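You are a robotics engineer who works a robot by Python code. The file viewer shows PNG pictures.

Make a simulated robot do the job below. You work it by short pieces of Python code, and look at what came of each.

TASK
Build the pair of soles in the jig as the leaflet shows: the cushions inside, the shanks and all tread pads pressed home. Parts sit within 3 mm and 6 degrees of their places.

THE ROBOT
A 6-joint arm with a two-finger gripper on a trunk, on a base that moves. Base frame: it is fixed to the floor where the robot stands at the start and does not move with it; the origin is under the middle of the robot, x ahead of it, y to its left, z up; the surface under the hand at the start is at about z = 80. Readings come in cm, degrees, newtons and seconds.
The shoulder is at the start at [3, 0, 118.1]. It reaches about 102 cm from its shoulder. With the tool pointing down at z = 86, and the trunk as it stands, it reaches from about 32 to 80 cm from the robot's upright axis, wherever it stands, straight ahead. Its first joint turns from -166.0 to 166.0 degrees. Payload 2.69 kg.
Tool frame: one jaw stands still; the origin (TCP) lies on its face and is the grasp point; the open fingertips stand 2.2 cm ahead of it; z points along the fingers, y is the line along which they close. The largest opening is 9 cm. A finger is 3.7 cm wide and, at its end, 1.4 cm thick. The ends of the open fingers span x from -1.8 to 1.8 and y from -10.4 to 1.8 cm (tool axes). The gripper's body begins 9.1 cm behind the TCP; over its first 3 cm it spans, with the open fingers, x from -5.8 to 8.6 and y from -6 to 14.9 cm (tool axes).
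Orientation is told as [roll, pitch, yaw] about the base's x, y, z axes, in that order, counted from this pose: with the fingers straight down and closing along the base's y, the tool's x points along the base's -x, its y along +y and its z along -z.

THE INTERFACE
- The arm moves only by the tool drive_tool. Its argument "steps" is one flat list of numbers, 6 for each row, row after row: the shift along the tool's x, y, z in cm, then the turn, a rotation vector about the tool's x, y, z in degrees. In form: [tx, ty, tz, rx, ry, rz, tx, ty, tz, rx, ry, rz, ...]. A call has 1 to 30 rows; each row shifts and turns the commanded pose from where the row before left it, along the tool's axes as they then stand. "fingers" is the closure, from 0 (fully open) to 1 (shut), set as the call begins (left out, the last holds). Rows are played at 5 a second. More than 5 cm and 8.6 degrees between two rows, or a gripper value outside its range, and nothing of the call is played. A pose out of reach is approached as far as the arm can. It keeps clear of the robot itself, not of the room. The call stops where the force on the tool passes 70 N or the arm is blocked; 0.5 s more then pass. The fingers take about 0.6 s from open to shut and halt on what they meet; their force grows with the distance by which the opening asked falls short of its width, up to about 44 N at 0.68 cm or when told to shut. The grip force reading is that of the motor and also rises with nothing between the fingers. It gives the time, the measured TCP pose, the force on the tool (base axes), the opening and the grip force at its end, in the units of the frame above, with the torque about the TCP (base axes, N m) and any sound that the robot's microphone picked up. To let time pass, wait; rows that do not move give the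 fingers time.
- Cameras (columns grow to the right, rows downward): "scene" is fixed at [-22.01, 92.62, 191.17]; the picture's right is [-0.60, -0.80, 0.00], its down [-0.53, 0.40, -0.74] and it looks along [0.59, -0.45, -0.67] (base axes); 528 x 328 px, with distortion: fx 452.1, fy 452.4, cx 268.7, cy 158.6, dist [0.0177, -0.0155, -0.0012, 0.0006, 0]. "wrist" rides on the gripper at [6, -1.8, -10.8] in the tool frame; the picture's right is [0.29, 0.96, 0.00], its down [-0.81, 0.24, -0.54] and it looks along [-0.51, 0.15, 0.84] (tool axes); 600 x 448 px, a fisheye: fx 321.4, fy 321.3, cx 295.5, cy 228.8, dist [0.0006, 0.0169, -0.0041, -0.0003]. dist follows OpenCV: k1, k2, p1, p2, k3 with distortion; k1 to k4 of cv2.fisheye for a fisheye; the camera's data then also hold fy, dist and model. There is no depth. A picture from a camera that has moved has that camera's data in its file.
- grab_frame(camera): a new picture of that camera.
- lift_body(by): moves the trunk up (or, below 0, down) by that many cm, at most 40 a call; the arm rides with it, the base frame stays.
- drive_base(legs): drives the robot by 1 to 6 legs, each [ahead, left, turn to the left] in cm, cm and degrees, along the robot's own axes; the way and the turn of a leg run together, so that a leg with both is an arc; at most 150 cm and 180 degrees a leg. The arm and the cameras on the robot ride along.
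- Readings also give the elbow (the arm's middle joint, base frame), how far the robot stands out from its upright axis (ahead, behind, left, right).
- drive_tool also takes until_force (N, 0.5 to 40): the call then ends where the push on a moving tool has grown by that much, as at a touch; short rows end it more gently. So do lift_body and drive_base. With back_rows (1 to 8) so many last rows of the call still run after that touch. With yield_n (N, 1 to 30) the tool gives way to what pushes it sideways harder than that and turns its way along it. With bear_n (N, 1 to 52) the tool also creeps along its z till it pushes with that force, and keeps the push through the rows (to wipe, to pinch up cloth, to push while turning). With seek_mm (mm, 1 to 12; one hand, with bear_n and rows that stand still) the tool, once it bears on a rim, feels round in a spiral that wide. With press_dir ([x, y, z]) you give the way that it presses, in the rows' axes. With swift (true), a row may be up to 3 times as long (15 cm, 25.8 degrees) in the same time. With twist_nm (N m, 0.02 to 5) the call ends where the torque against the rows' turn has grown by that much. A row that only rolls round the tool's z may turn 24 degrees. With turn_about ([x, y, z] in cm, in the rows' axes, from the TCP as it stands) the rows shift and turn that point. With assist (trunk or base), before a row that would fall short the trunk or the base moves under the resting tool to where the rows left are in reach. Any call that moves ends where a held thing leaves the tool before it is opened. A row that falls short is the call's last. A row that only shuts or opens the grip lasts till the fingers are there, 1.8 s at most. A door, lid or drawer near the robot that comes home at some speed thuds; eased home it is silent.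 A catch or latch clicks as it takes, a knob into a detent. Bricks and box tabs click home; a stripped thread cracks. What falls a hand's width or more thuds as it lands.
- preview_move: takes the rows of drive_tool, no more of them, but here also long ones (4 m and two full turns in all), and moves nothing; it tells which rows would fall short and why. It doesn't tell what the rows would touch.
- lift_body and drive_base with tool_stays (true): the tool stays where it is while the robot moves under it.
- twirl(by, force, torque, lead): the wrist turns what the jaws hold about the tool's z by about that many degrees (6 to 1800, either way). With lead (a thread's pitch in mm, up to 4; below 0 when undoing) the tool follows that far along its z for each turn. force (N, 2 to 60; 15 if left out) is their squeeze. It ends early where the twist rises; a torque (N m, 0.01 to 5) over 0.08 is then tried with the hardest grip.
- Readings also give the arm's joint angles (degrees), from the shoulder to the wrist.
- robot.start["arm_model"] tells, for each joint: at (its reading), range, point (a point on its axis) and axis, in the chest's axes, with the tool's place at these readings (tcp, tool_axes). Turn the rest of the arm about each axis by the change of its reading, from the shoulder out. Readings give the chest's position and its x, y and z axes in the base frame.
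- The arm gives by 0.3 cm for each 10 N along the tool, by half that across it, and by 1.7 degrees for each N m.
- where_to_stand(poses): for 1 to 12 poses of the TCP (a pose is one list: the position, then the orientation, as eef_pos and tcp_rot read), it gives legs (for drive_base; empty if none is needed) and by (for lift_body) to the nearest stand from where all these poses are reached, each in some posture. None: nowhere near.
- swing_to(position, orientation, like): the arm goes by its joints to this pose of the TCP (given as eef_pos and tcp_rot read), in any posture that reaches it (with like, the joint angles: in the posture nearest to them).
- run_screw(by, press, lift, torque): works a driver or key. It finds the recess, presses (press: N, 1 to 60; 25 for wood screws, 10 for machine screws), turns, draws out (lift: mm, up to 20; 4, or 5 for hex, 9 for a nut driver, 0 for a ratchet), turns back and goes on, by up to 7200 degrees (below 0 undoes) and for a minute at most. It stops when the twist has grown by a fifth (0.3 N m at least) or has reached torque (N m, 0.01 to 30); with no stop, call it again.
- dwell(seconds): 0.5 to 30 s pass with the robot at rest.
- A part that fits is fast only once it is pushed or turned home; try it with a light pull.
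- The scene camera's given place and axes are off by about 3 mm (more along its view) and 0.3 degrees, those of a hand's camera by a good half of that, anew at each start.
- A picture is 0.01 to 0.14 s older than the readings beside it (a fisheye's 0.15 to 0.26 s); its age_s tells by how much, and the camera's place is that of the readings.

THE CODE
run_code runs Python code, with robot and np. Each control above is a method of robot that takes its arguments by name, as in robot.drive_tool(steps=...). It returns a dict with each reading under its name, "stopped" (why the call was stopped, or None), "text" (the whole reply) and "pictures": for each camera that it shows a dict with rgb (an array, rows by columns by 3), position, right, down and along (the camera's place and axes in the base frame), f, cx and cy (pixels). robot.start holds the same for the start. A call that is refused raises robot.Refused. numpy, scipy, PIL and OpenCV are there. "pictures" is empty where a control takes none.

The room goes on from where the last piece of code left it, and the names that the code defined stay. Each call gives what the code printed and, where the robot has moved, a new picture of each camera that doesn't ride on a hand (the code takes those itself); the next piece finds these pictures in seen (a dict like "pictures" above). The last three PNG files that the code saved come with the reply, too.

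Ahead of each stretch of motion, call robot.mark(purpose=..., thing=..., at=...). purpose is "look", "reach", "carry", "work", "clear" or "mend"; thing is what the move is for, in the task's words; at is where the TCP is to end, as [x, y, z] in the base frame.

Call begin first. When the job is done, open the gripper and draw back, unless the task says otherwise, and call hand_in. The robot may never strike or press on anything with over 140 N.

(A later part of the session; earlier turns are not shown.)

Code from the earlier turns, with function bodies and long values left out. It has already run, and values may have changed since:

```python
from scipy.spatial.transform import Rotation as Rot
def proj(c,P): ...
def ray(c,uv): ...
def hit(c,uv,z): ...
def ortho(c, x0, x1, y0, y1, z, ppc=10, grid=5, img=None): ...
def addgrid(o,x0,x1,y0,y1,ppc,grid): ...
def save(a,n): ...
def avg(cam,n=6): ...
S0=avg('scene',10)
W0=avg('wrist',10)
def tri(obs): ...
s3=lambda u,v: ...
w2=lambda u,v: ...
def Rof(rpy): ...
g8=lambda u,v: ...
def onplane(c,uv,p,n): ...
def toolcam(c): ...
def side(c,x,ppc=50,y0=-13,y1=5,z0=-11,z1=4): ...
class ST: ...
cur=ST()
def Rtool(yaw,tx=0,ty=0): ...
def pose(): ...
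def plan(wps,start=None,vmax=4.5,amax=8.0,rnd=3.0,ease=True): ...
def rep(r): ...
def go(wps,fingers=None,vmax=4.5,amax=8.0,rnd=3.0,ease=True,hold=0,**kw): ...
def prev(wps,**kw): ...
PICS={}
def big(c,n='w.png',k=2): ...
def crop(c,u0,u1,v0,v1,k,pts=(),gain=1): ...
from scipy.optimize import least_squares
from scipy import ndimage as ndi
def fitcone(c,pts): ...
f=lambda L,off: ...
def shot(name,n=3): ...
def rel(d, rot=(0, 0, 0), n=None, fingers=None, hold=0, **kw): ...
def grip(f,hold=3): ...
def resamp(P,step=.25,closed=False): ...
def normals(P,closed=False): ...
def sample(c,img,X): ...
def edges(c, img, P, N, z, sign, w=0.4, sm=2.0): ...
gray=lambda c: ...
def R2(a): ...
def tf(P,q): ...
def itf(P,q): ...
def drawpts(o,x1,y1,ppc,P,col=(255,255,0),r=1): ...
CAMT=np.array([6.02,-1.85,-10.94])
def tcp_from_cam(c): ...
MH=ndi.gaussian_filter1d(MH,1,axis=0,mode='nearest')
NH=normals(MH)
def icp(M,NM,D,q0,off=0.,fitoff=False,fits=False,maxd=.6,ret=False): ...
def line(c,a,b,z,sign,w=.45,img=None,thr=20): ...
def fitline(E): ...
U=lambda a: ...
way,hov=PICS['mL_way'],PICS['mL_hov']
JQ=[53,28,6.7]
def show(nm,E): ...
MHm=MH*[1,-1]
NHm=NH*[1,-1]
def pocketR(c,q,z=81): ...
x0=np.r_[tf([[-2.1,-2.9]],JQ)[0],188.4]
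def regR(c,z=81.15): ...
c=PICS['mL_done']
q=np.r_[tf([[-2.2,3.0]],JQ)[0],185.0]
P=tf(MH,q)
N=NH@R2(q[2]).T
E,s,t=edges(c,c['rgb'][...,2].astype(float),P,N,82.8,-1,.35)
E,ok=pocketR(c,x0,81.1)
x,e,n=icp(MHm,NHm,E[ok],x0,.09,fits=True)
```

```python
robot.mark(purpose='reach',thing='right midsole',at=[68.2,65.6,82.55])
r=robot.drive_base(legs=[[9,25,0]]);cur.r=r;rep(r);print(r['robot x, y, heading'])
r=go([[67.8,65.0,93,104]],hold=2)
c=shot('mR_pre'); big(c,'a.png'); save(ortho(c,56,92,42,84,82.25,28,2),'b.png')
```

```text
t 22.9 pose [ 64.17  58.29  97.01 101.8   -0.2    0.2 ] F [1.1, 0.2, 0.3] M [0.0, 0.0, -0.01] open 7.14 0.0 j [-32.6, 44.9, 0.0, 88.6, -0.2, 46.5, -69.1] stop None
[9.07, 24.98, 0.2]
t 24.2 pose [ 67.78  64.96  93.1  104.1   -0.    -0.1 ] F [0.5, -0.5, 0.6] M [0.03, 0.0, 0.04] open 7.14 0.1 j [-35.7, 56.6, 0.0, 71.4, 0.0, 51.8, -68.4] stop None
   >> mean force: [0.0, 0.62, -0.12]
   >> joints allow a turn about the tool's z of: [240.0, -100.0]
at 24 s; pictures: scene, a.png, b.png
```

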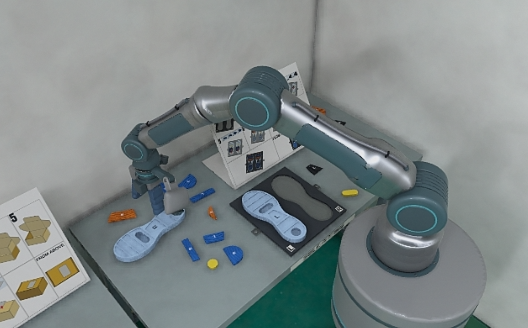

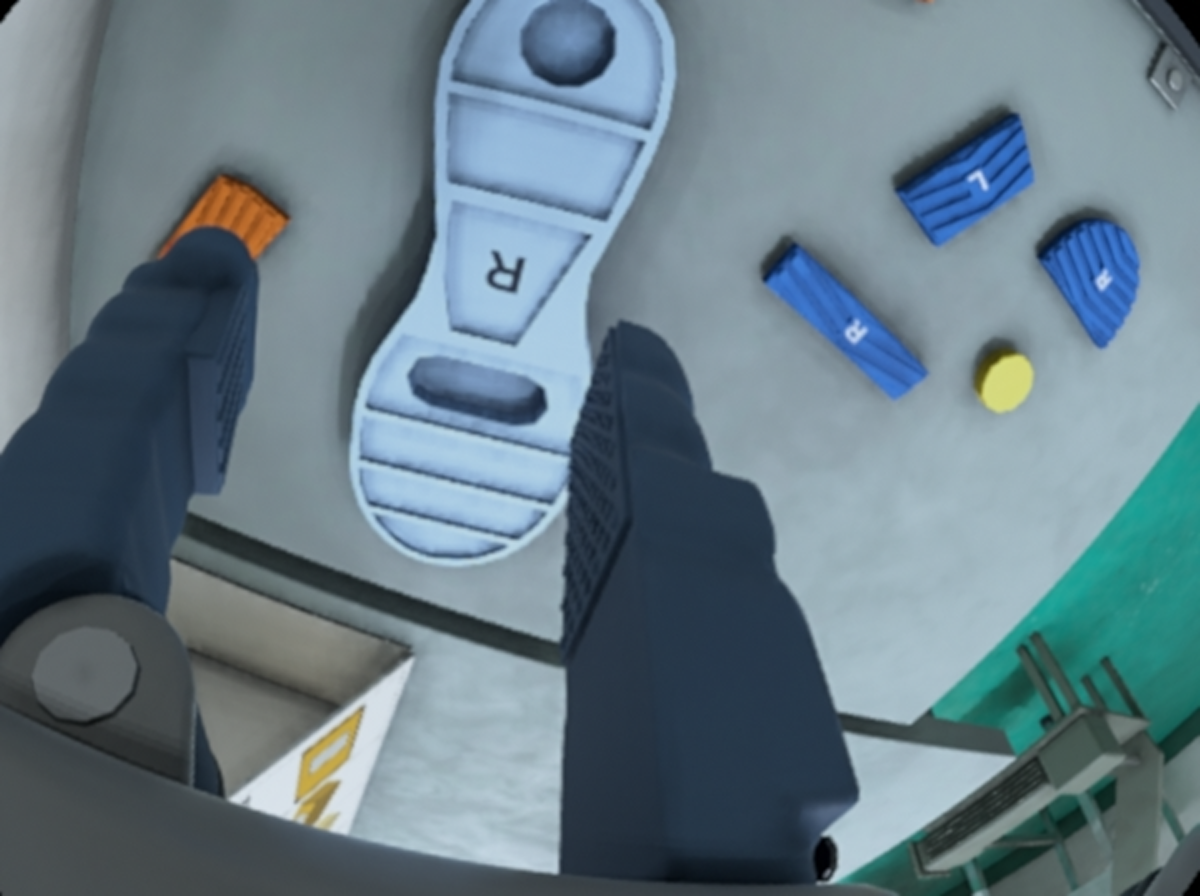

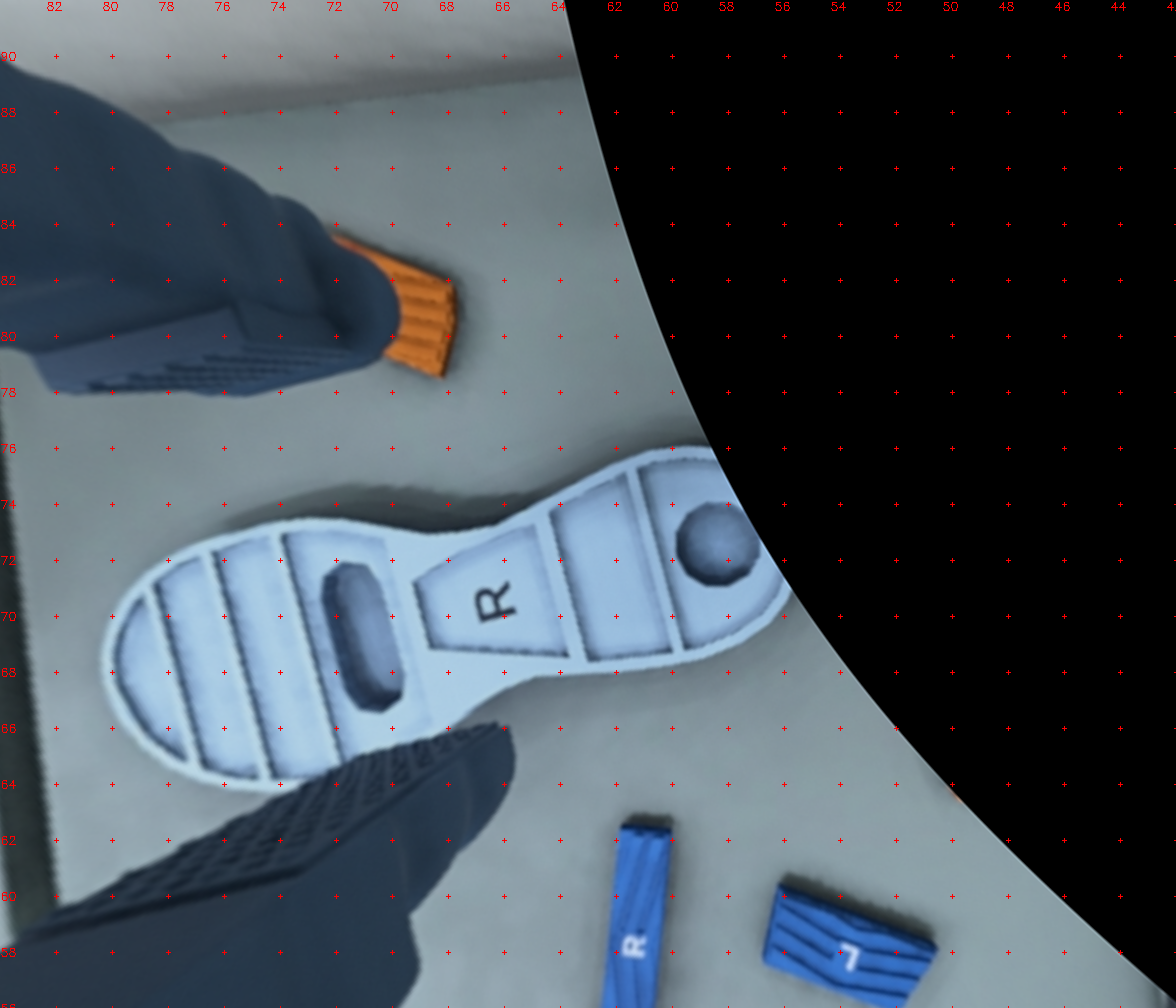

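```python
c=PICS['mL_done'];qd=[50.505,30.582,184.847];QH=[-2.15,2.85,178.28]
blue=lambda c:c['rgb'][...,2].astype(float)
init=[(58.6,29.95),(60.5,30.6),(62.5,31.7),(63.9,33.3),(64.7,35.6),(64.2,37.4),(62.8,38.8),(61,39.55),(59,39.7),(57,39.4),(55.9,39)]
P=resamp(init,.2);E,s,t=edges(c,blue(c),P,normals(P),82.8,-1,.3);E=ndi.gaussian_filter1d(E,1,axis=0,mode='nearest')[1:-1]
SL=tf(np.vstack([MH,itf(E,qd)]),QH);NL=normals(SL,True)
SR=SL*[1,-1];NR=NL*[1,-1]
def compose(a,b): return np.r_[tf([b[:2]],a)[0],a[2]+b[2]]
def inv(a): return np.r_[itf([[0,0]],a)[0],-a[2]]
def fitsole(c,S,NS,q,z,mask=None,thr=100,w=.5,fits=False):
    q=np.array(q,float)
    for ww in (w,.2):
        P=tf(S,q);N=NS@R2(q[2]).T;E,s,t=edges(c,blue(c),P,N,z,-1,ww);ok=s>thr
        if mask is not None: ok&=mask(E)
        x,e,n=icp(S,NS,E[ok],q,0,fits=fits);q=x[:3]
    return x,e,n,E[ok]
c=PICS['mR_pre']
q0=compose([67.6,65.3,104.2],inv([-2.15,-2.85,1.72]))
x,e,n,E=fitsole(c,SR,NR,q0,82.25,fits=True);print(x,e,n)
x,e,n,E=fitsole(c,SR,NR,q0,82.25);print(x,e,n);qR=x[:3]
G=compose(qR,[-2.15,-2.85,1.72]);print(G)
o=ortho(c,60,80,52,84,82.25,30,2);drawpts(o,80,84,30,tf(SR,qR),(255,0,0));drawpts(o,80,84,30,[G[:2]],(255,255,0),3);save(o,'a.png')
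print(SL[:,0].min(),SL[:,0].max(),SL[:,1].min(),SL[:,1].max())
```

```text
[ 64.046  66.266 104.628   0.      1.005] 0.019 231
[ 64.069  66.335 104.566   0.      1.   ] 0.026 222
[ 67.36811134  64.97086498 106.286     ]
-12.741411029212497 12.582325856502512 1.2947211099077507 10.975323830439994
at 24 s; pictures: a.png
```

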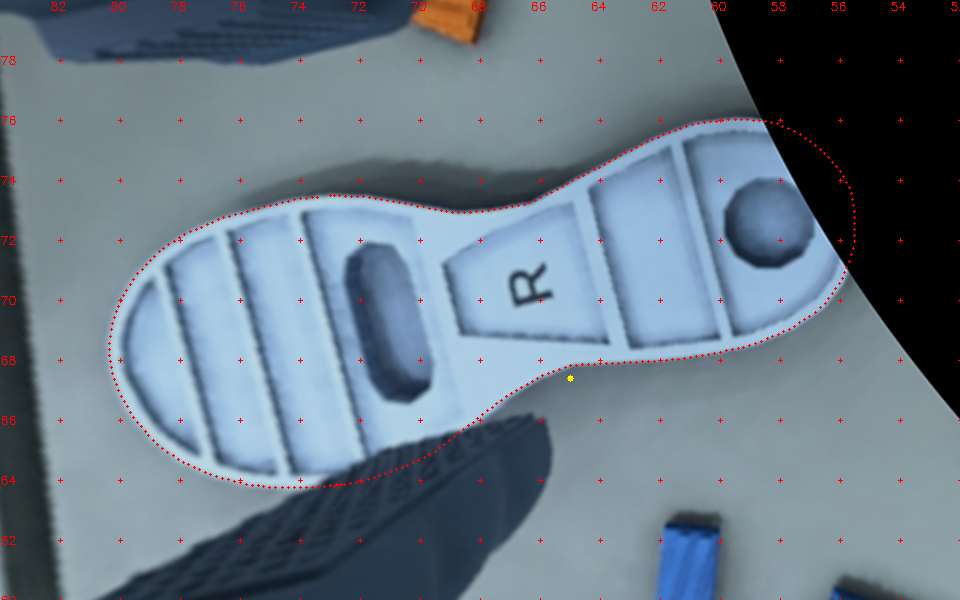

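```python
tg=tf([[0,0.25]],G)[0]
r=go([[tg[0],tg[1],86.5,106.3],[tg[0],tg[1],82.6,106.3]],vmax=3)
r=grip(0.5,4)
c=shot('mR_grip'); big(c,'a.png');print(tcp_from_cam(c))
```

```text
t 25.6 pose [ 66.94  64.79  82.65 106.4   -0.1   -0.1 ] F [-0.1, -0.5, 0.4] M [-0.01, -0.02, -0.02] open 7.14 0.0 j [-35.9, 65.9, 0.0, 70.4, 0.2, 43.5, -70.6] stop None
   >> joints allow a turn about the tool's z of: [240.0, -100.0]
t 27.0 pose [ 66.85  64.85  82.61 106.3   -0.1   -0.1 ] F [1.4, -0.3, 0.2] M [0.06, -0.02, -0.05] open 5.98 44.0 j [-35.9, 65.9, 0.0, 70.5, 0.1, 43.4, -70.5] stop None
   >> mean force: [0.24, 0.16, 0.13]
   >> joints allow a turn about the tool's z of: [240.0, -100.0]
(array([67.03789663, 64.74851992, 82.4513904 ]), np.float64(106.2699197170825))
at 27 s; pictures: scene, a.png
```

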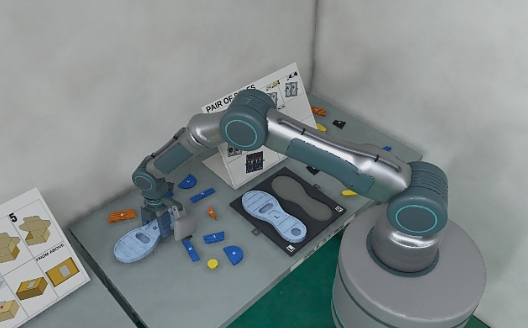

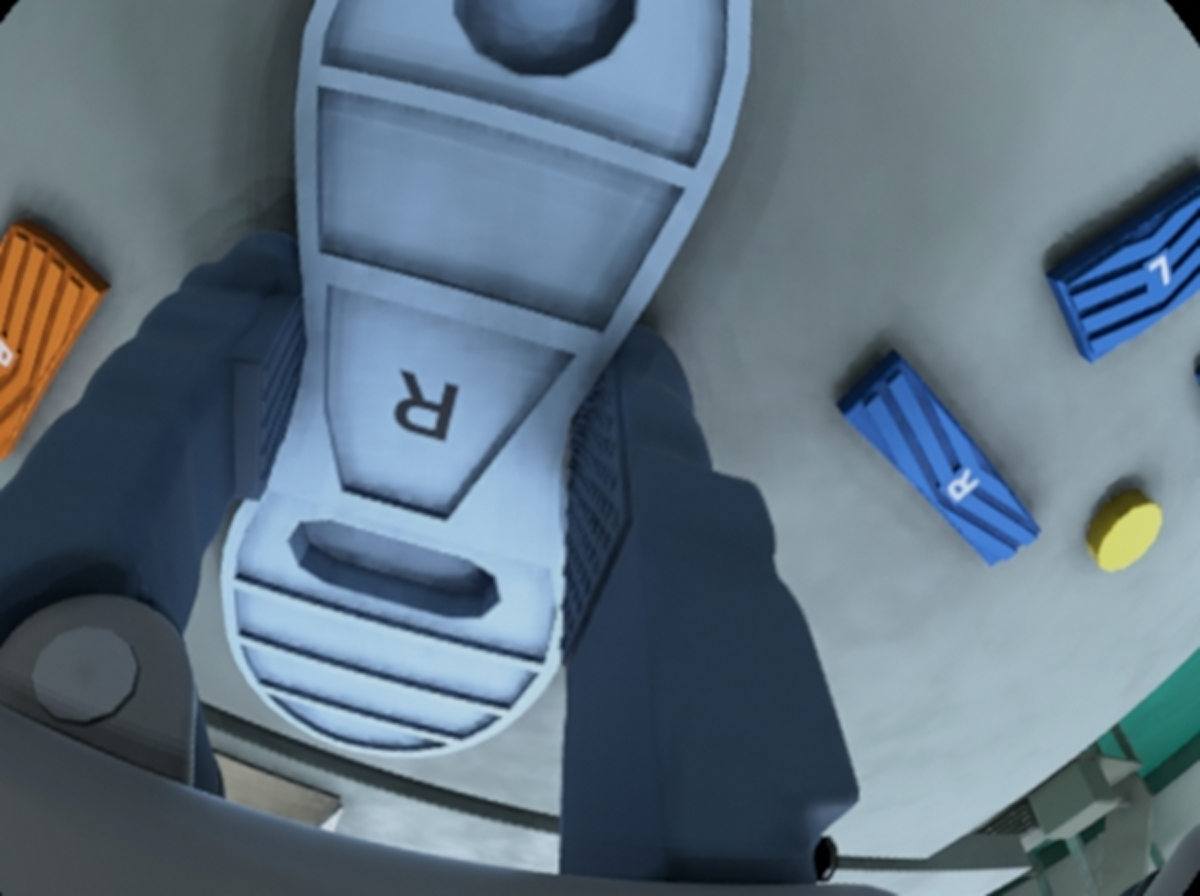

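```python
J=np.array([52.95,28.08,6.62])
c=PICS['mR_grip'];pg,yg=tcp_from_cam(c)
q0=compose([pg[0],pg[1],yg],inv([-2.15,-2.85,1.72]))
x,e,n,E=fitsole(c,SR,NR,q0,82.25,fits=True);print(x,e,n)
zt=c['position'][2]-(c['position'][2]-82.25)/x[4];print(zt,pg[2]-zt)
x,e,n,E=fitsole(c,SR,NR,x[:3],zt);print(x,e,n)
HR=compose(inv(x[:3]),[pg[0],pg[1],yg]);print('hand in sole frame',HR);dzR=pg[2]-zt
T=compose(J,HR);print(T)
robot.mark(purpose='carry',thing='right midsole',at=[float(T[0]),float(T[1]),83.2])
r=go([[66.5,64.5,89,106],[53,46,91,45],[T[0],T[1],89,T[2]],[T[0],T[1],84.1,T[2]]],hold=2,rnd=5)
c=shot('mR_hov'); big(c,'a.png'); save(ortho(c,36,72,8,46,81.1,25,2),'b.png');print(tcp_from_cam(c))
```

```text
[ 63.716  66.29  104.274   0.      0.995] 0.022 221
82.19402010050251 0.25737029604024997
[ 63.683  66.328 104.272   0.      1.   ] 0.023 221
hand in sole frame [-2.35779886 -2.86197017  1.99791972]
[50.93786064 24.96529553  8.61791972]
t 31.4 pose [51.21 24.81 84.13  8.5  -0.   -0.1 ] F [0.6, 0.0, -1.5] M [0.03, 0.02, -0.02] open 5.91 43.9 j [0.2, 43.5, 0.0, 130.4, 0.6, 5.9, -9.3] stop None
   >> mean force: [0.08, 0.02, -1.01]
   >> joints allow a turn about the tool's z of: [180.0, -170.0]
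(array([51.35156407, 24.93154735, 83.93377378]), np.float64(8.474986376581828))
at 31 s; pictures: scene, a.png, b.png
```

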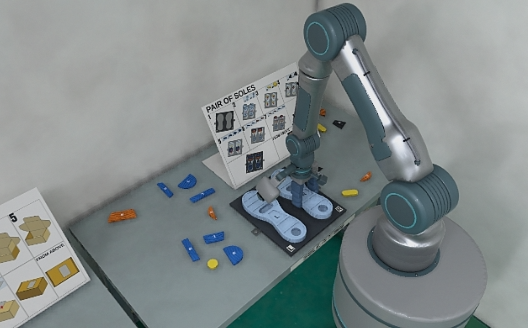

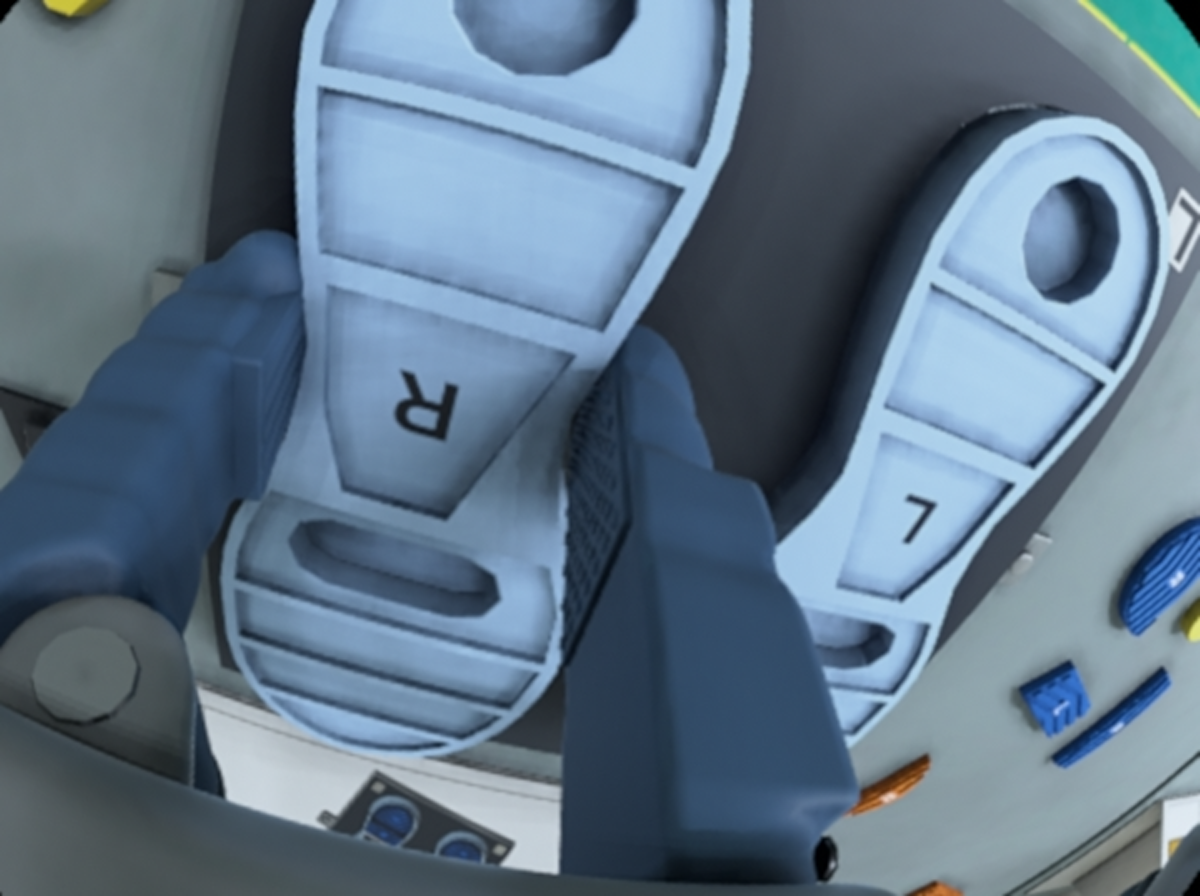

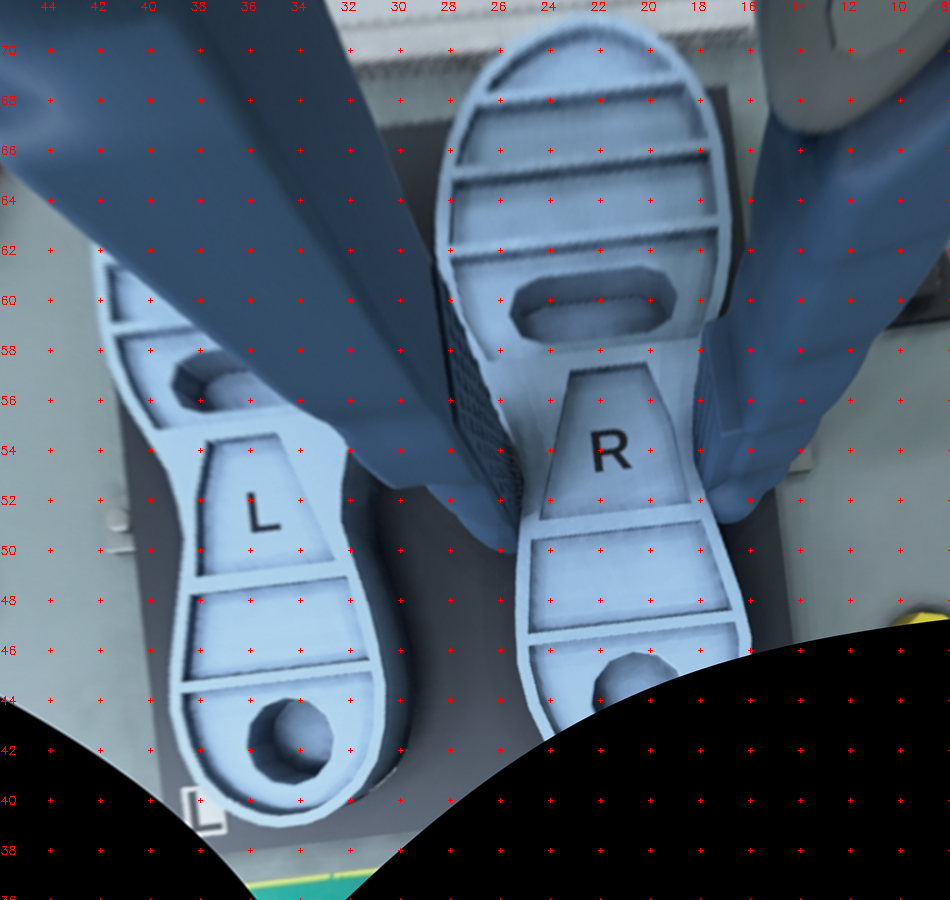

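```python
c=PICS['mR_hov'];pc,yc=tcp_from_cam(c);JQ=J
m=lambda E:E[:,0]<50+(E[:,1]-31)*1.2
xl,e,n,E=fitsole(c,SL,NL,J,82.8,mask=m,fits=True);print('L',xl,e,n)
zl=c['position'][2]-(c['position'][2]-82.8)/xl[4];xl,e,n,E=fitsole(c,SL,NL,J,zl,mask=m);print('L',xl,e,n,zl)
xr,e,n,E=fitsole(c,SR,NR,compose([pc[0],pc[1],yc],inv(HR)),pc[2]-dzR,fits=True);print('R',xr,e,n)
zj=zl-1.65
def jline(nm,c,a,b,z,sign,w=.4,thr=15):
    a,b=tf([a,b],J);E=line(c,a,b,z,sign,w,thr=thr)
    if len(E)>3: return show(nm,E)
jline('left',c,(-10,13),(-2,13),zj,-1);jline('right',c,(-7,-13),(-3,-13),zj,1);jline('front',c,(-14.3,11),(-14.3,4),zj,1);jline('far',c,(14.3,2.5),(14.3,1),zj,-1);jline('far',c,(14.3,-11.9),(14.3,-12.7),zj,-1)
print('earlier view from above');c2=PICS['mL_done'];xl2,e,n,E=fitsole(c2,SL,NL,J,82.8,mask=lambda E:~((E[:,1]>35)&(E[:,0]>47.5)&(E[:,0]<53))&~((E[:,1]>35.5)&(E[:,0]<42)));print(xl2,e,n)
jline('left',c2,(2,13),(13.5,13),81.15,-1);jline('left',c2,(-14,13),(-10,13),81.15,-1);jline('front',c2,(-14.3,12),(-14.3,-12),81.15,1);jline('far',c2,(14.3,12),(14.3,0),81.15,-1);jline('right',c2,(-14,-13),(-9,-13),81.15,1)
E,ok=pocketR(c2,x0,81.15);print(icp(SR,NR,E[ok],J,.09))
```

```text
L [53.068 28.1    6.574  0.     0.996] 0.015 170
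L [53.101 28.123  6.587  0.     1.   ] 0.014 170 82.75152610441766
R [53.339 28.041  6.523  0.     1.   ] 0.025 197
left 40 [-5.997 12.818] -0.2 0.007
right 20 [ -5.004 -12.947] 0.11 0.003
front 34 [-13.968   7.395] 0.18 0.004
far 4 [ 14.232 -12.301] -8.26 0.003
earlier view from above
[52.974 27.996  6.581  0.     1.   ] 0.014 262
left 58 [ 7.786 12.656] -0.03 0.013
left 20 [-12.004  12.683] -0.41 0.011
front 120 [-14.105  -0.396] -0.23 0.012
far 60 [14.247  5.52 ] -0.23 0.016
right 25 [-11.225 -13.116] -2.07 0.037
(array([53.071, 27.835,  5.835,  0.09 ,  1.   ]), 0.022, 100)
at 31 s; pictures: none, as the robot has not moved
```

```python
d=R2(6.6)@[-0.23,0.03]
r=rel([d[0],d[1],-0.3],n=1)
r=rel([0,0,-1.0],n=5,until_force=5,hold=2)
c=shot('mR_in');pc,yc=tcp_from_cam(c);print(pc,yc)
xl,e,n,E=fitsole(c,SL,NL,J,82.8,mask=m,fits=True);zl=c['position'][2]-(c['position'][2]-82.8)/xl[4];xl,e,n,E=fitsole(c,SL,NL,J,zl,mask=m);print('L',xl,e,n,zl)
xr,e,n,E=fitsole(c,SR,NR,compose([pc[0],pc[1],yc],inv(HR)),pc[2]-dzR,fits=True);print('R',xr,e,n,'R top over L top',pc[2]-dzR-zl)
```

```text
t 32.2 pose [50.93 24.88 83.68  8.5  -0.1  -0.1 ] F [-0.4, 0.0, -0.3] M [0.02, 0.02, -0.03] open 5.91 44.5 j [0.2, 43.8, 0.0, 130.8, 0.8, 5.1, -9.5] stop None
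   >> joints allow a turn about the tool's z of: [180.0, -170.0]
t 33.2 pose [50.93 25.07 83.79  8.5  -0.   -0.1 ] F [0.0, -1.4, 1.3] M [-0.02, 0.02, 0.06] open 5.91 44.1 j [0.1, 44.0, 0.0, 130.7, 0.2, 5.1, -8.8] stop stopped in row 3: the force on the tool changed by as much as was asked; the commanded pose now lies on the row's line, as far along as the tool got
   >> joints allow a turn about the tool's z of: [180.0, -170.0]
   >> stopped in row 3: the force on the tool changed by as much as was asked; the commanded pose now lies on the row's line, as far along as the tool got
[51.02371603 24.8773314  83.60552665] 8.541163272559613
L [52.98  27.888  6.531  0.     1.   ] 0.014 167 82.82345309381238
R [52.966 27.983  6.63   0.     0.999] 0.022 207 R top over L top 0.5247032646037582
at 33 s; pictures: scene
```

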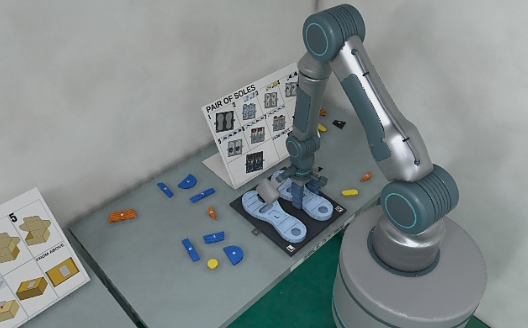

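```python
zj=zl-1.65
jline('left',c,(-10,13),(-2,13),zj,-1);jline('right',c,(-7,-13),(-3,-13),zj,1);jline('front',c,(-14.3,11),(-14.3,4),zj,1)
print(itf([xr[:2]],J))
d=R2(6.6)@[0,-0.17]
r=rel([d[0],d[1],0.03],n=1)
r=rel([0,0,-0.9],n=5,until_force=5,hold=2)
def chkR(nm):
    c=shot(nm);pc,yc=tcp_from_cam(c);print(pc,yc)
    xl,e,n,E=fitsole(c,SL,NL,J,82.8,mask=m,fits=True);zl=c['position'][2]-(c['position'][2]-82.8)/xl[4];xl,e,n,E=fitsole(c,SL,NL,J,zl,mask=m);print('L',xl,e,n,zl)
    xr,e,n,E=fitsole(c,SR,NR,compose([pc[0],pc[1],yc],inv(HR)),pc[2]-dzR,fits=True);print('R',xr,e,n,'R top over L top',pc[2]-dzR-zl)
chkR('mR_in2')
```

```text
left 40 [-5.986 12.618] -0.14 0.004
right 20 [ -4.999 -13.164] 0.28 0.003
front 32 [-14.113   7.151] 0.18 0.005
[[ 0.00471078 -0.0981978 ]]
t 33.8 pose [51.03 24.81 83.73  8.5  -0.1  -0.1 ] F [-0.5, 0.3, -0.4] M [0.01, 0.02, -0.02] open 5.91 44.3 j [0.3, 43.9, 0.0, 130.7, 0.9, 5.2, -9.7] stop None
   >> joints allow a turn about the tool's z of: [180.0, -170.0]
t 35.0 pose [50.97 24.75 83.48  8.5  -0.   -0.1 ] F [0.2, -1.6, 0.5] M [-0.02, 0.03, 0.0] open 5.91 44.1 j [0.4, 44.4, 0.0, 130.4, 0.6, 4.9, -9.5] stop stopped in row 4: the force on the tool changed by as much as was asked; the commanded pose now lies on the row's line, as far along as the tool got
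   >> joints allow a turn about the tool's z of: [180.0, -170.0]
   >> stopped in row 4: the force on the tool changed by as much as was asked; the commanded pose now lies on the row's line, as far along as the tool got
[51.04739795 24.89653882 83.32791251] 8.421864645923769
L [52.937 28.063  6.471  0.     1.   ] 0.015 169 82.82289421157684
R [53.018 28.     6.486  0.     0.999] 0.022 219 R top over L top 0.2476480045413041
at 35 s; pictures: scene
```

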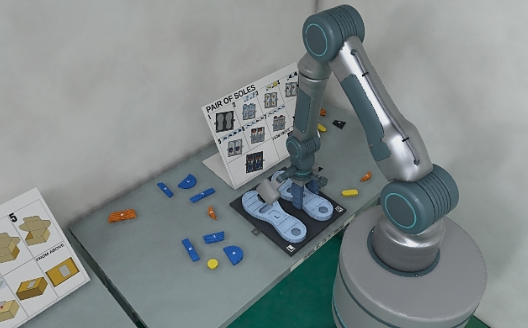

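```python
AM=robot.start['arm_model']
def fk(j):
    R=np.eye(3);p=np.zeros(3)
    for a,a0,pt,ax in zip(j,AM['at'],AM['point'],AM['axis']):
        ax=np.array(ax);pt=np.array(pt)
        if not ax.any(): continue
        Q=Rot.from_rotvec(ax/np.linalg.norm(ax)*np.radians(a-a0)).as_matrix();p=p+R@(pt-Q@pt);R=R@Q
    return R@np.array(AM['tcp'])+p,R@np.array(AM['tool_axes']).T
def ik(P,base=None,dz=0,j0=None):
    P=np.r_[P,np.zeros(6-len(P))];r=cur.r
    ch=np.array(r['chest position']) if base is None else np.array([base[0]+.5,base[1],118.14]);ch=ch+[0,0,dz]
    CA=np.array(r['chest axes']).T
    pt=CA.T@(P[:3]-ch);Rt=CA.T@Rtool(*P[3:]);phi=np.degrees(np.arctan2(pt[1],pt[0]))
    j0=np.array([-phi,50,100,0,30,-(P[3]-phi)]) if j0 is None else j0
    def f(v):
        p,R=fk([v[0],v[1],0,v[2],v[3],v[4],v[5]]);return np.r_[p-pt,20*Rot.from_matrix(R@Rt.T).as_rotvec(),1e-3*v[3]]
    s=least_squares(f,j0,bounds=([-164,-84,2,-164,-115,-400],[164,118,147,164,115,400]));return np.round(s.x,1),round(float(np.linalg.norm(s.fun[:3])),2)
print(ik(pose()),cur.r['joint angles'],cur.r['chest position'],cur.r['trunk travel left (down, up)'])
for dz in (-20,-10,0,10):
    print(dz,[ (d,)+tuple(ik([d,0,84,0],(0,0),dz)[0][[1,2,4]].tolist()) for d in (32,36,42,48,76,79)])
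save(np.hstack([ortho(k,42,60,48,66,81.2,35,2) for k in (PICS['mR_pre'],PICS['mL_done'],S0)]),'a.png')
save(np.hstack([ortho(k,40,68,-8,13,81.2,25,2) for k in (W0,PICS['mL_hov'],S0)]),'b.png')
```

```text
(array([  0.6,  44.8, 129.9,   0.6,   5.2,  -9.6]), 0.0) [0.4, 44.4, 0.0, 130.4, 0.6, 4.9, -9.5] [9.44, 25.03, 118.14] [-25.0, 29.0]
-20 [(32, 4.0, 146.3, 29.6), (36, 8.5, 140.1, 31.3), (42, 14.9, 130.5, 34.6), (48, 21.1, 120.2, 38.6), (76, 57.2, 52.7, 70.1), (79, 64.7, 37.7, 77.6)]
-10 [(32, 23.0, 147.0, 11.5), (36, 24.7, 142.4, 12.9), (42, 28.6, 132.5, 18.9), (48, 33.0, 122.1, 25.0), (76, 63.8, 55.3, 60.9), (79, 70.4, 41.3, 68.2)]
0 [(32, 42.5, 145.9, -8.4), (36, 42.6, 139.7, -2.4), (42, 44.0, 130.1, 5.9), (48, 46.5, 119.9, 13.6), (76, 73.0, 52.3, 54.6), (79, 80.0, 37.0, 63.0)]
10 [(32, 60.9, 138.3, -19.2), (36, 59.7, 132.7, -12.5), (42, 59.4, 123.8, -3.2), (48, 60.5, 114.0, 5.5), (76, 85.3, 42.4, 52.3), (79, 99.5, 11.6, 68.8)]
at 35 s; pictures: a.png, b.png
```

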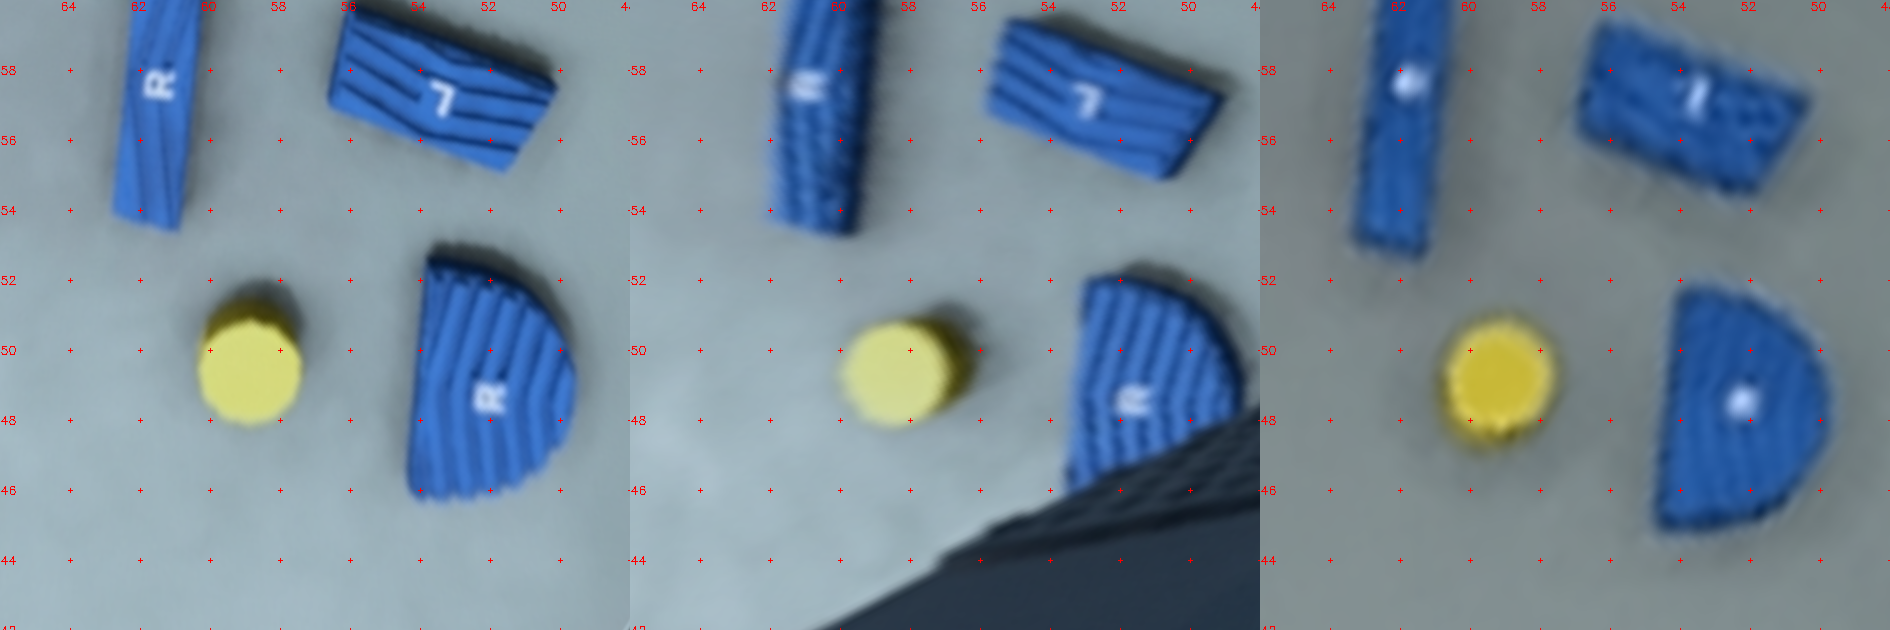

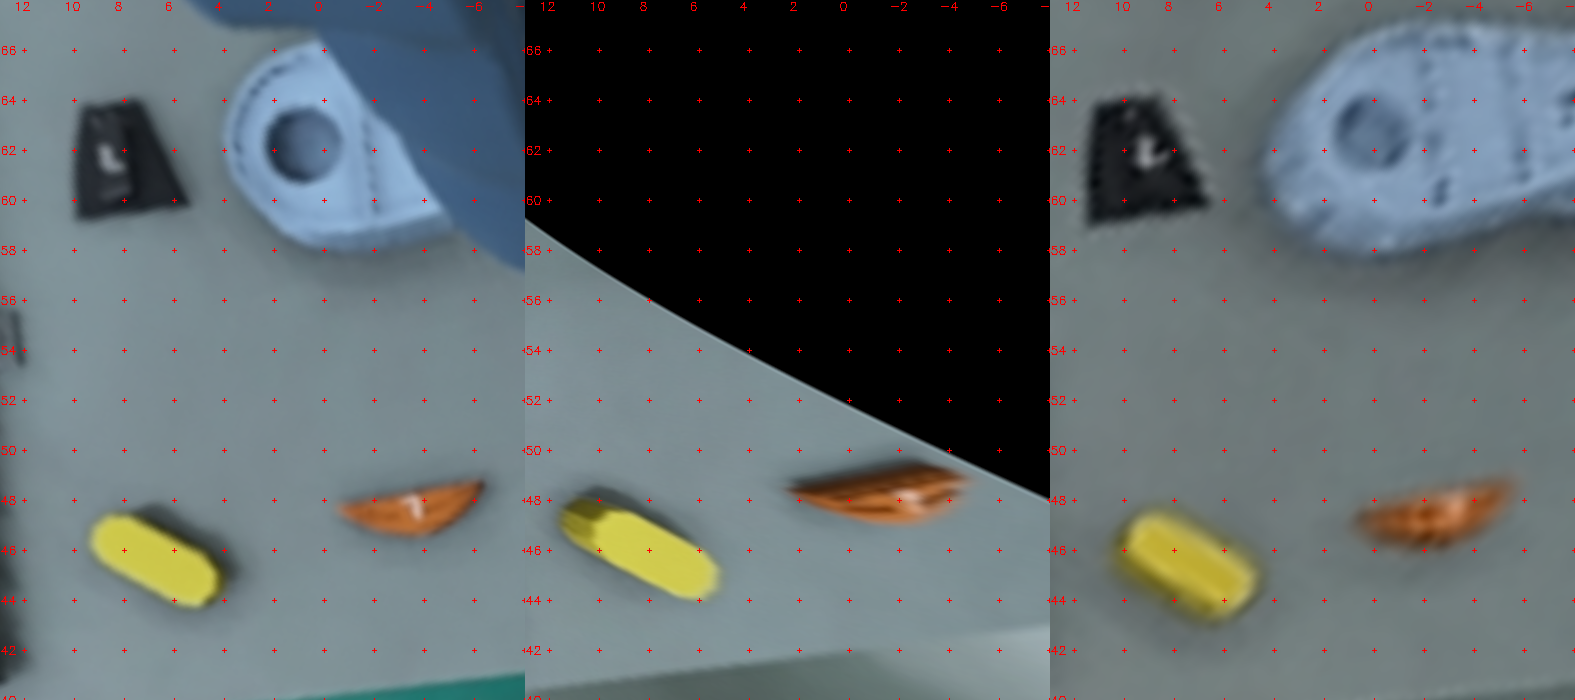

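```python
robot.mark(purpose='clear',thing='right midsole',at=[51,25,90])
grip(0.2,2)
r=go([[50.95,25.0,88,8.5],[51,29,96,8]],hold=2,rnd=3)
c=shot('mR_done'); big(c,'a.png')
robot.mark(purpose='reach',thing='round cushion',at=[49.2,60.8,82.35])
r=go([[49.2,60.8,100,6.6]],fingers=0.56)
r=robot.lift_body(by=-13);cur.r=r;rep(r)
r=robot.dwell(seconds=.5);cur.r=r
c=shot('c1_pre'); big(c,'b.png'); save(side(c,1.7),'c.png')
```

```text
t 35.8 pose [50.92 24.74 83.48  8.5  -0.1   0.  ] F [-0.1, -1.1, -0.6] M [-0.02, 0.03, -0.02] open 7.23 0.0 j [0.4, 44.4, 0.0, 130.5, 0.7, 4.9, -9.6] stop None
   >> mean force: [0.5, 0.01, 0.49]
   >> joints allow a turn about the tool's z of: [180.0, -170.0]
t 37.5 pose [50.98 29.31 95.76  8.1   0.1  -0.2 ] F [0.5, 0.2, -0.5] M [-0.02, 0.01, 0.01] open 7.23 0.1 j [-6.3, 25.6, 0.0, 132.6, -0.2, 21.5, -1.4] stop None
   >> mean force: [0.06, 0.17, 0.17]
   >> joints allow a turn about the tool's z of: [170.0, -170.0]
t 40.3 pose [49.06 60.72 99.97  7.    0.3  -0.1 ] F [0.2, 0.5, 0.8] M [-0.02, 0.0, -0.03] open 3.93 0.0 j [-44.2, 31.4, 0.0, 109.6, -0.5, 38.9, 37.7] stop None
   >> joints allow a turn about the tool's z of: [130.0, -210.0]
t 42.5 pose [49.2  60.7  87.08  7.    0.3  -0.1 ] F [0.8, 0.8, -0.6] M [0.01, 0.03, 0.0] open 3.93 0.1 j [-44.1, 31.5, 0.0, 109.5, -0.5, 39.0, 37.6] stop None
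at 43 s; pictures: scene, a.png, b.png, c.png
```

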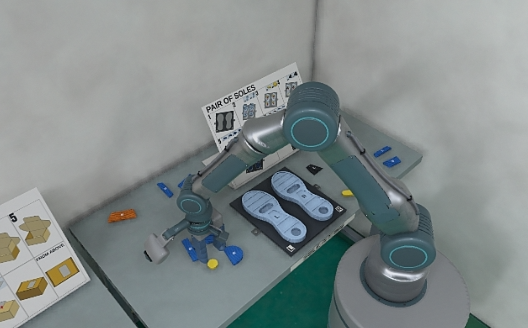

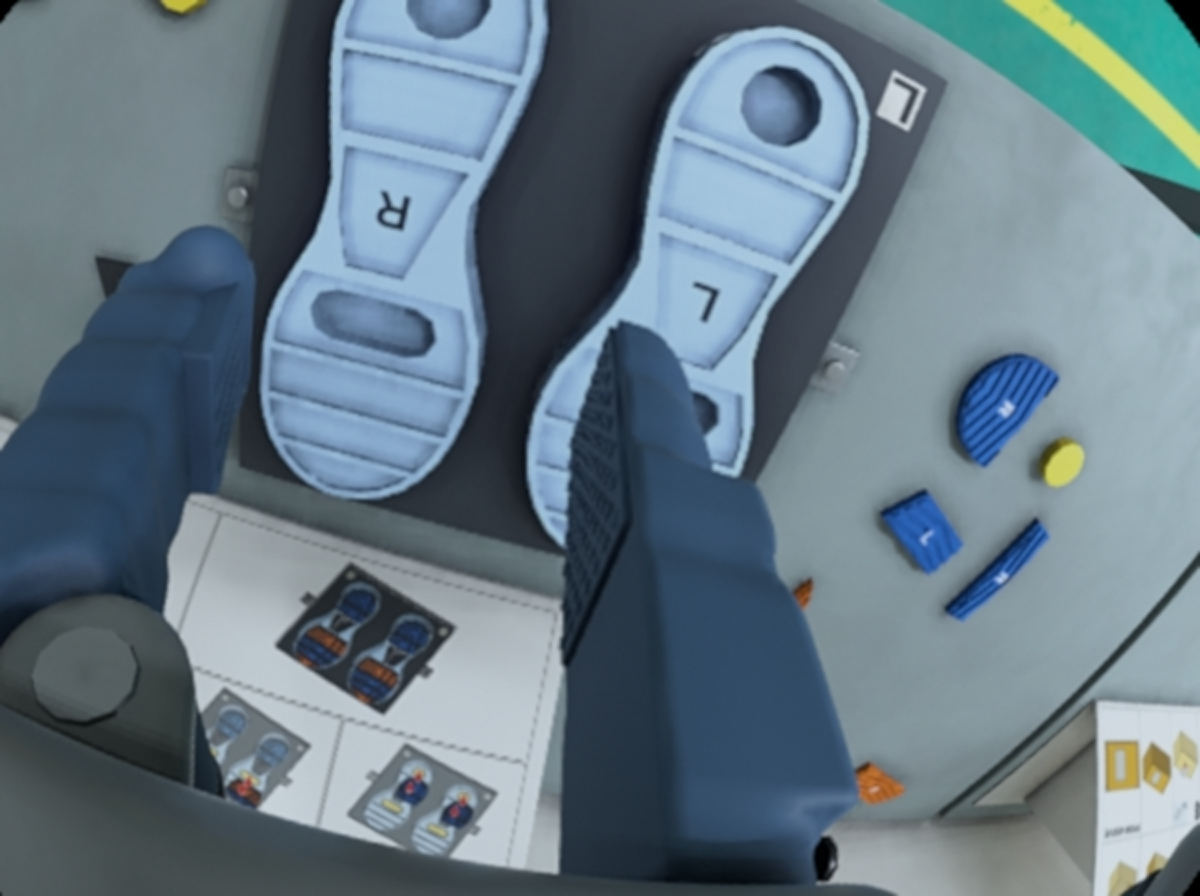

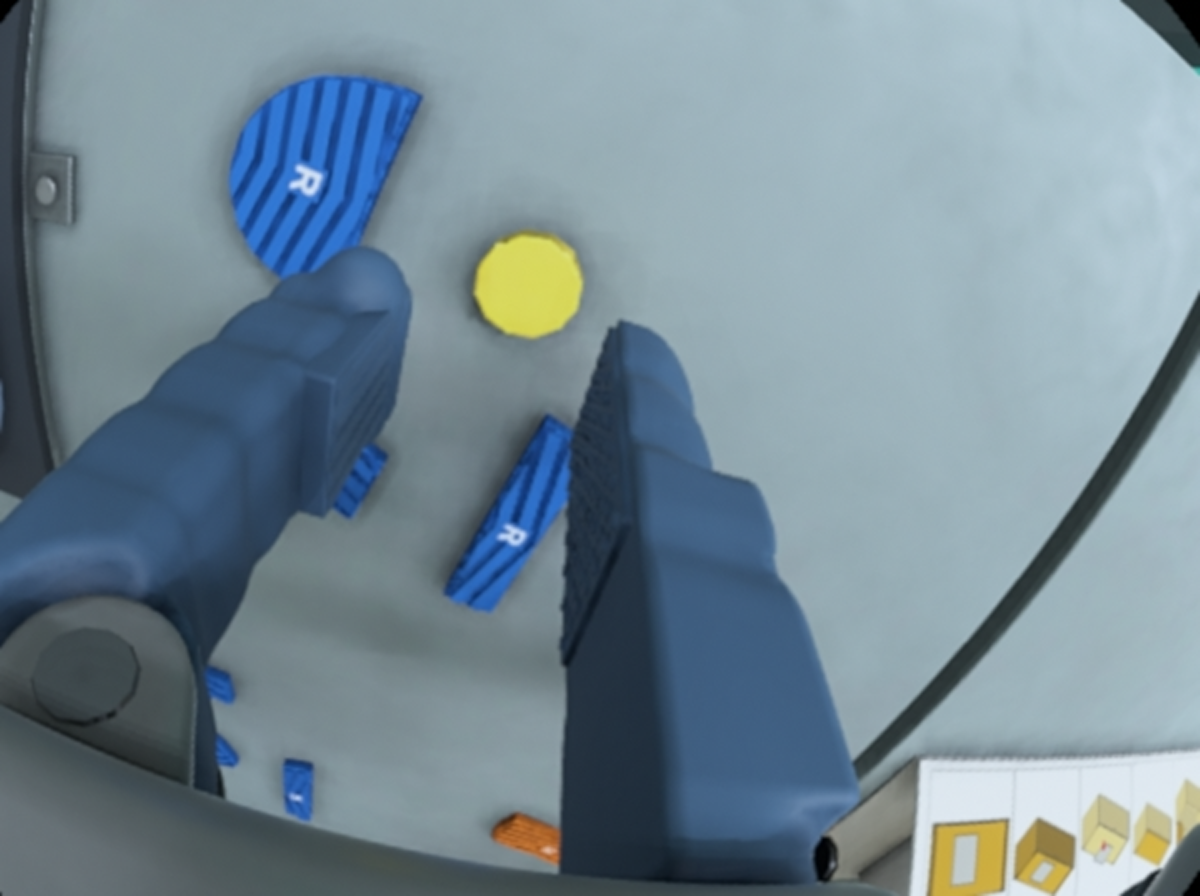

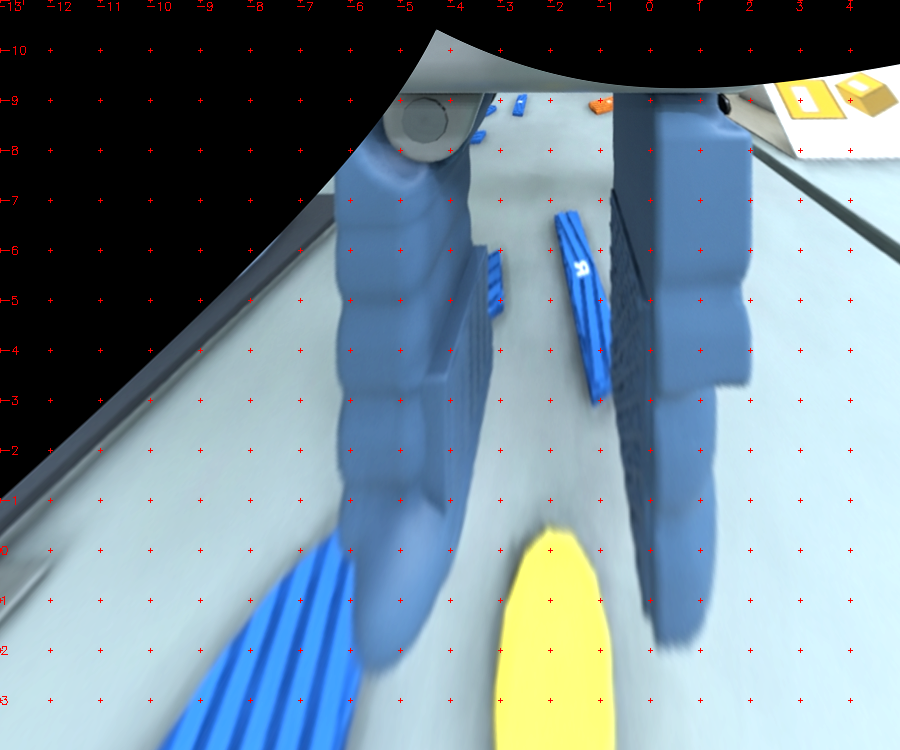

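```python
def bulb(c,u0,v0,r0=24,angs=np.arange(-150,5,6)):
    g=ndi.gaussian_filter(c['rgb'].astype(float)[...,0],.6);pts=[]
    for a in np.radians(angs):
        t=np.arange(r0-8,r0+8,.05);v=ndi.map_coordinates(g,[v0+t*np.sin(a),u0+t*np.cos(a)],order=1);d=ndi.gaussian_filter1d(v,10,order=1);i=d.argmax();pts.append((u0+t[i]*np.cos(a),v0+t[i]*np.sin(a)))
    return np.array(pts)
BB={}
for nm,u0,v0,an in (('w0',57.5,136,np.arange(-150,-5,6)),('mL_low2',96,136,np.arange(-140,-5,6)),('mR_pre',105,137,np.arange(-140,-5,6)),('c1_pre',182,147,np.arange(-95,5,6))):
    pts=bulb(PICS[nm],u0,v0,24,an);n,a,e=fitcone(PICS[nm],pts);BB[nm]=pts;print(nm,PICS[nm]['opening'],n,a,np.abs(e).max())
    for x in (1.0,1.4,1.8): t=(x-6.02)/n[0];print('   ',np.round(CAMT+n*t,2),round(t*np.sin(a),2))
S2=avg('scene',10);p=pose();Rt=Rtool(*p[3:])
pts=[p[:3]+Rt@np.array(P) for P in [(1.6,0,2.2),(-1.6,0,2.2),(1.6,1.2,2.2),(-1.6,1.2,2.2),(1.7,-5.1,.4),(-1.7,-5.1,.4)]]
save(crop(S2,165,245,205,280,12,pts,1.3),'a.png');save(crop(PICS['c1_pre'],110,380,100,290,4,gain=1.5),'b.png')
```

```text
w0 9 [-0.34795599 -0.58944527  0.72902737] 0.0710695651772254 0.75
    [  1.   -10.35  -0.42] 1.02
    [ 1.4  -9.68 -1.26] 0.94
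    [ 1.8 -9.  -2.1] 0.86
mL_low2 7.49 [-0.35298455 -0.49249288  0.79552038] 0.07255073130308633 0.9
    [ 1.   -8.85  0.37] 1.03
    [ 1.4  -8.3  -0.53] 0.95
    [ 1.8  -7.74 -1.43] 0.87
mR_pre 7.14 [-0.35347401 -0.46991575  0.80884814] 0.0716899991052415 1.19
    [ 1.   -8.52  0.55] 1.02
    [ 1.4  -7.99 -0.37] 0.94
    [ 1.8  -7.46 -1.28] 0.86
c1_pre 3.93 [-0.37910289 -0.2590294   0.88836072] 0.08729983823955528 0.73
    [ 1.   -5.28  0.82] 1.15
    [ 1.4  -5.01 -0.11] 1.06
    [ 1.8  -4.73 -1.05] 0.97
at 43 s; pictures: a.png, b.png
```

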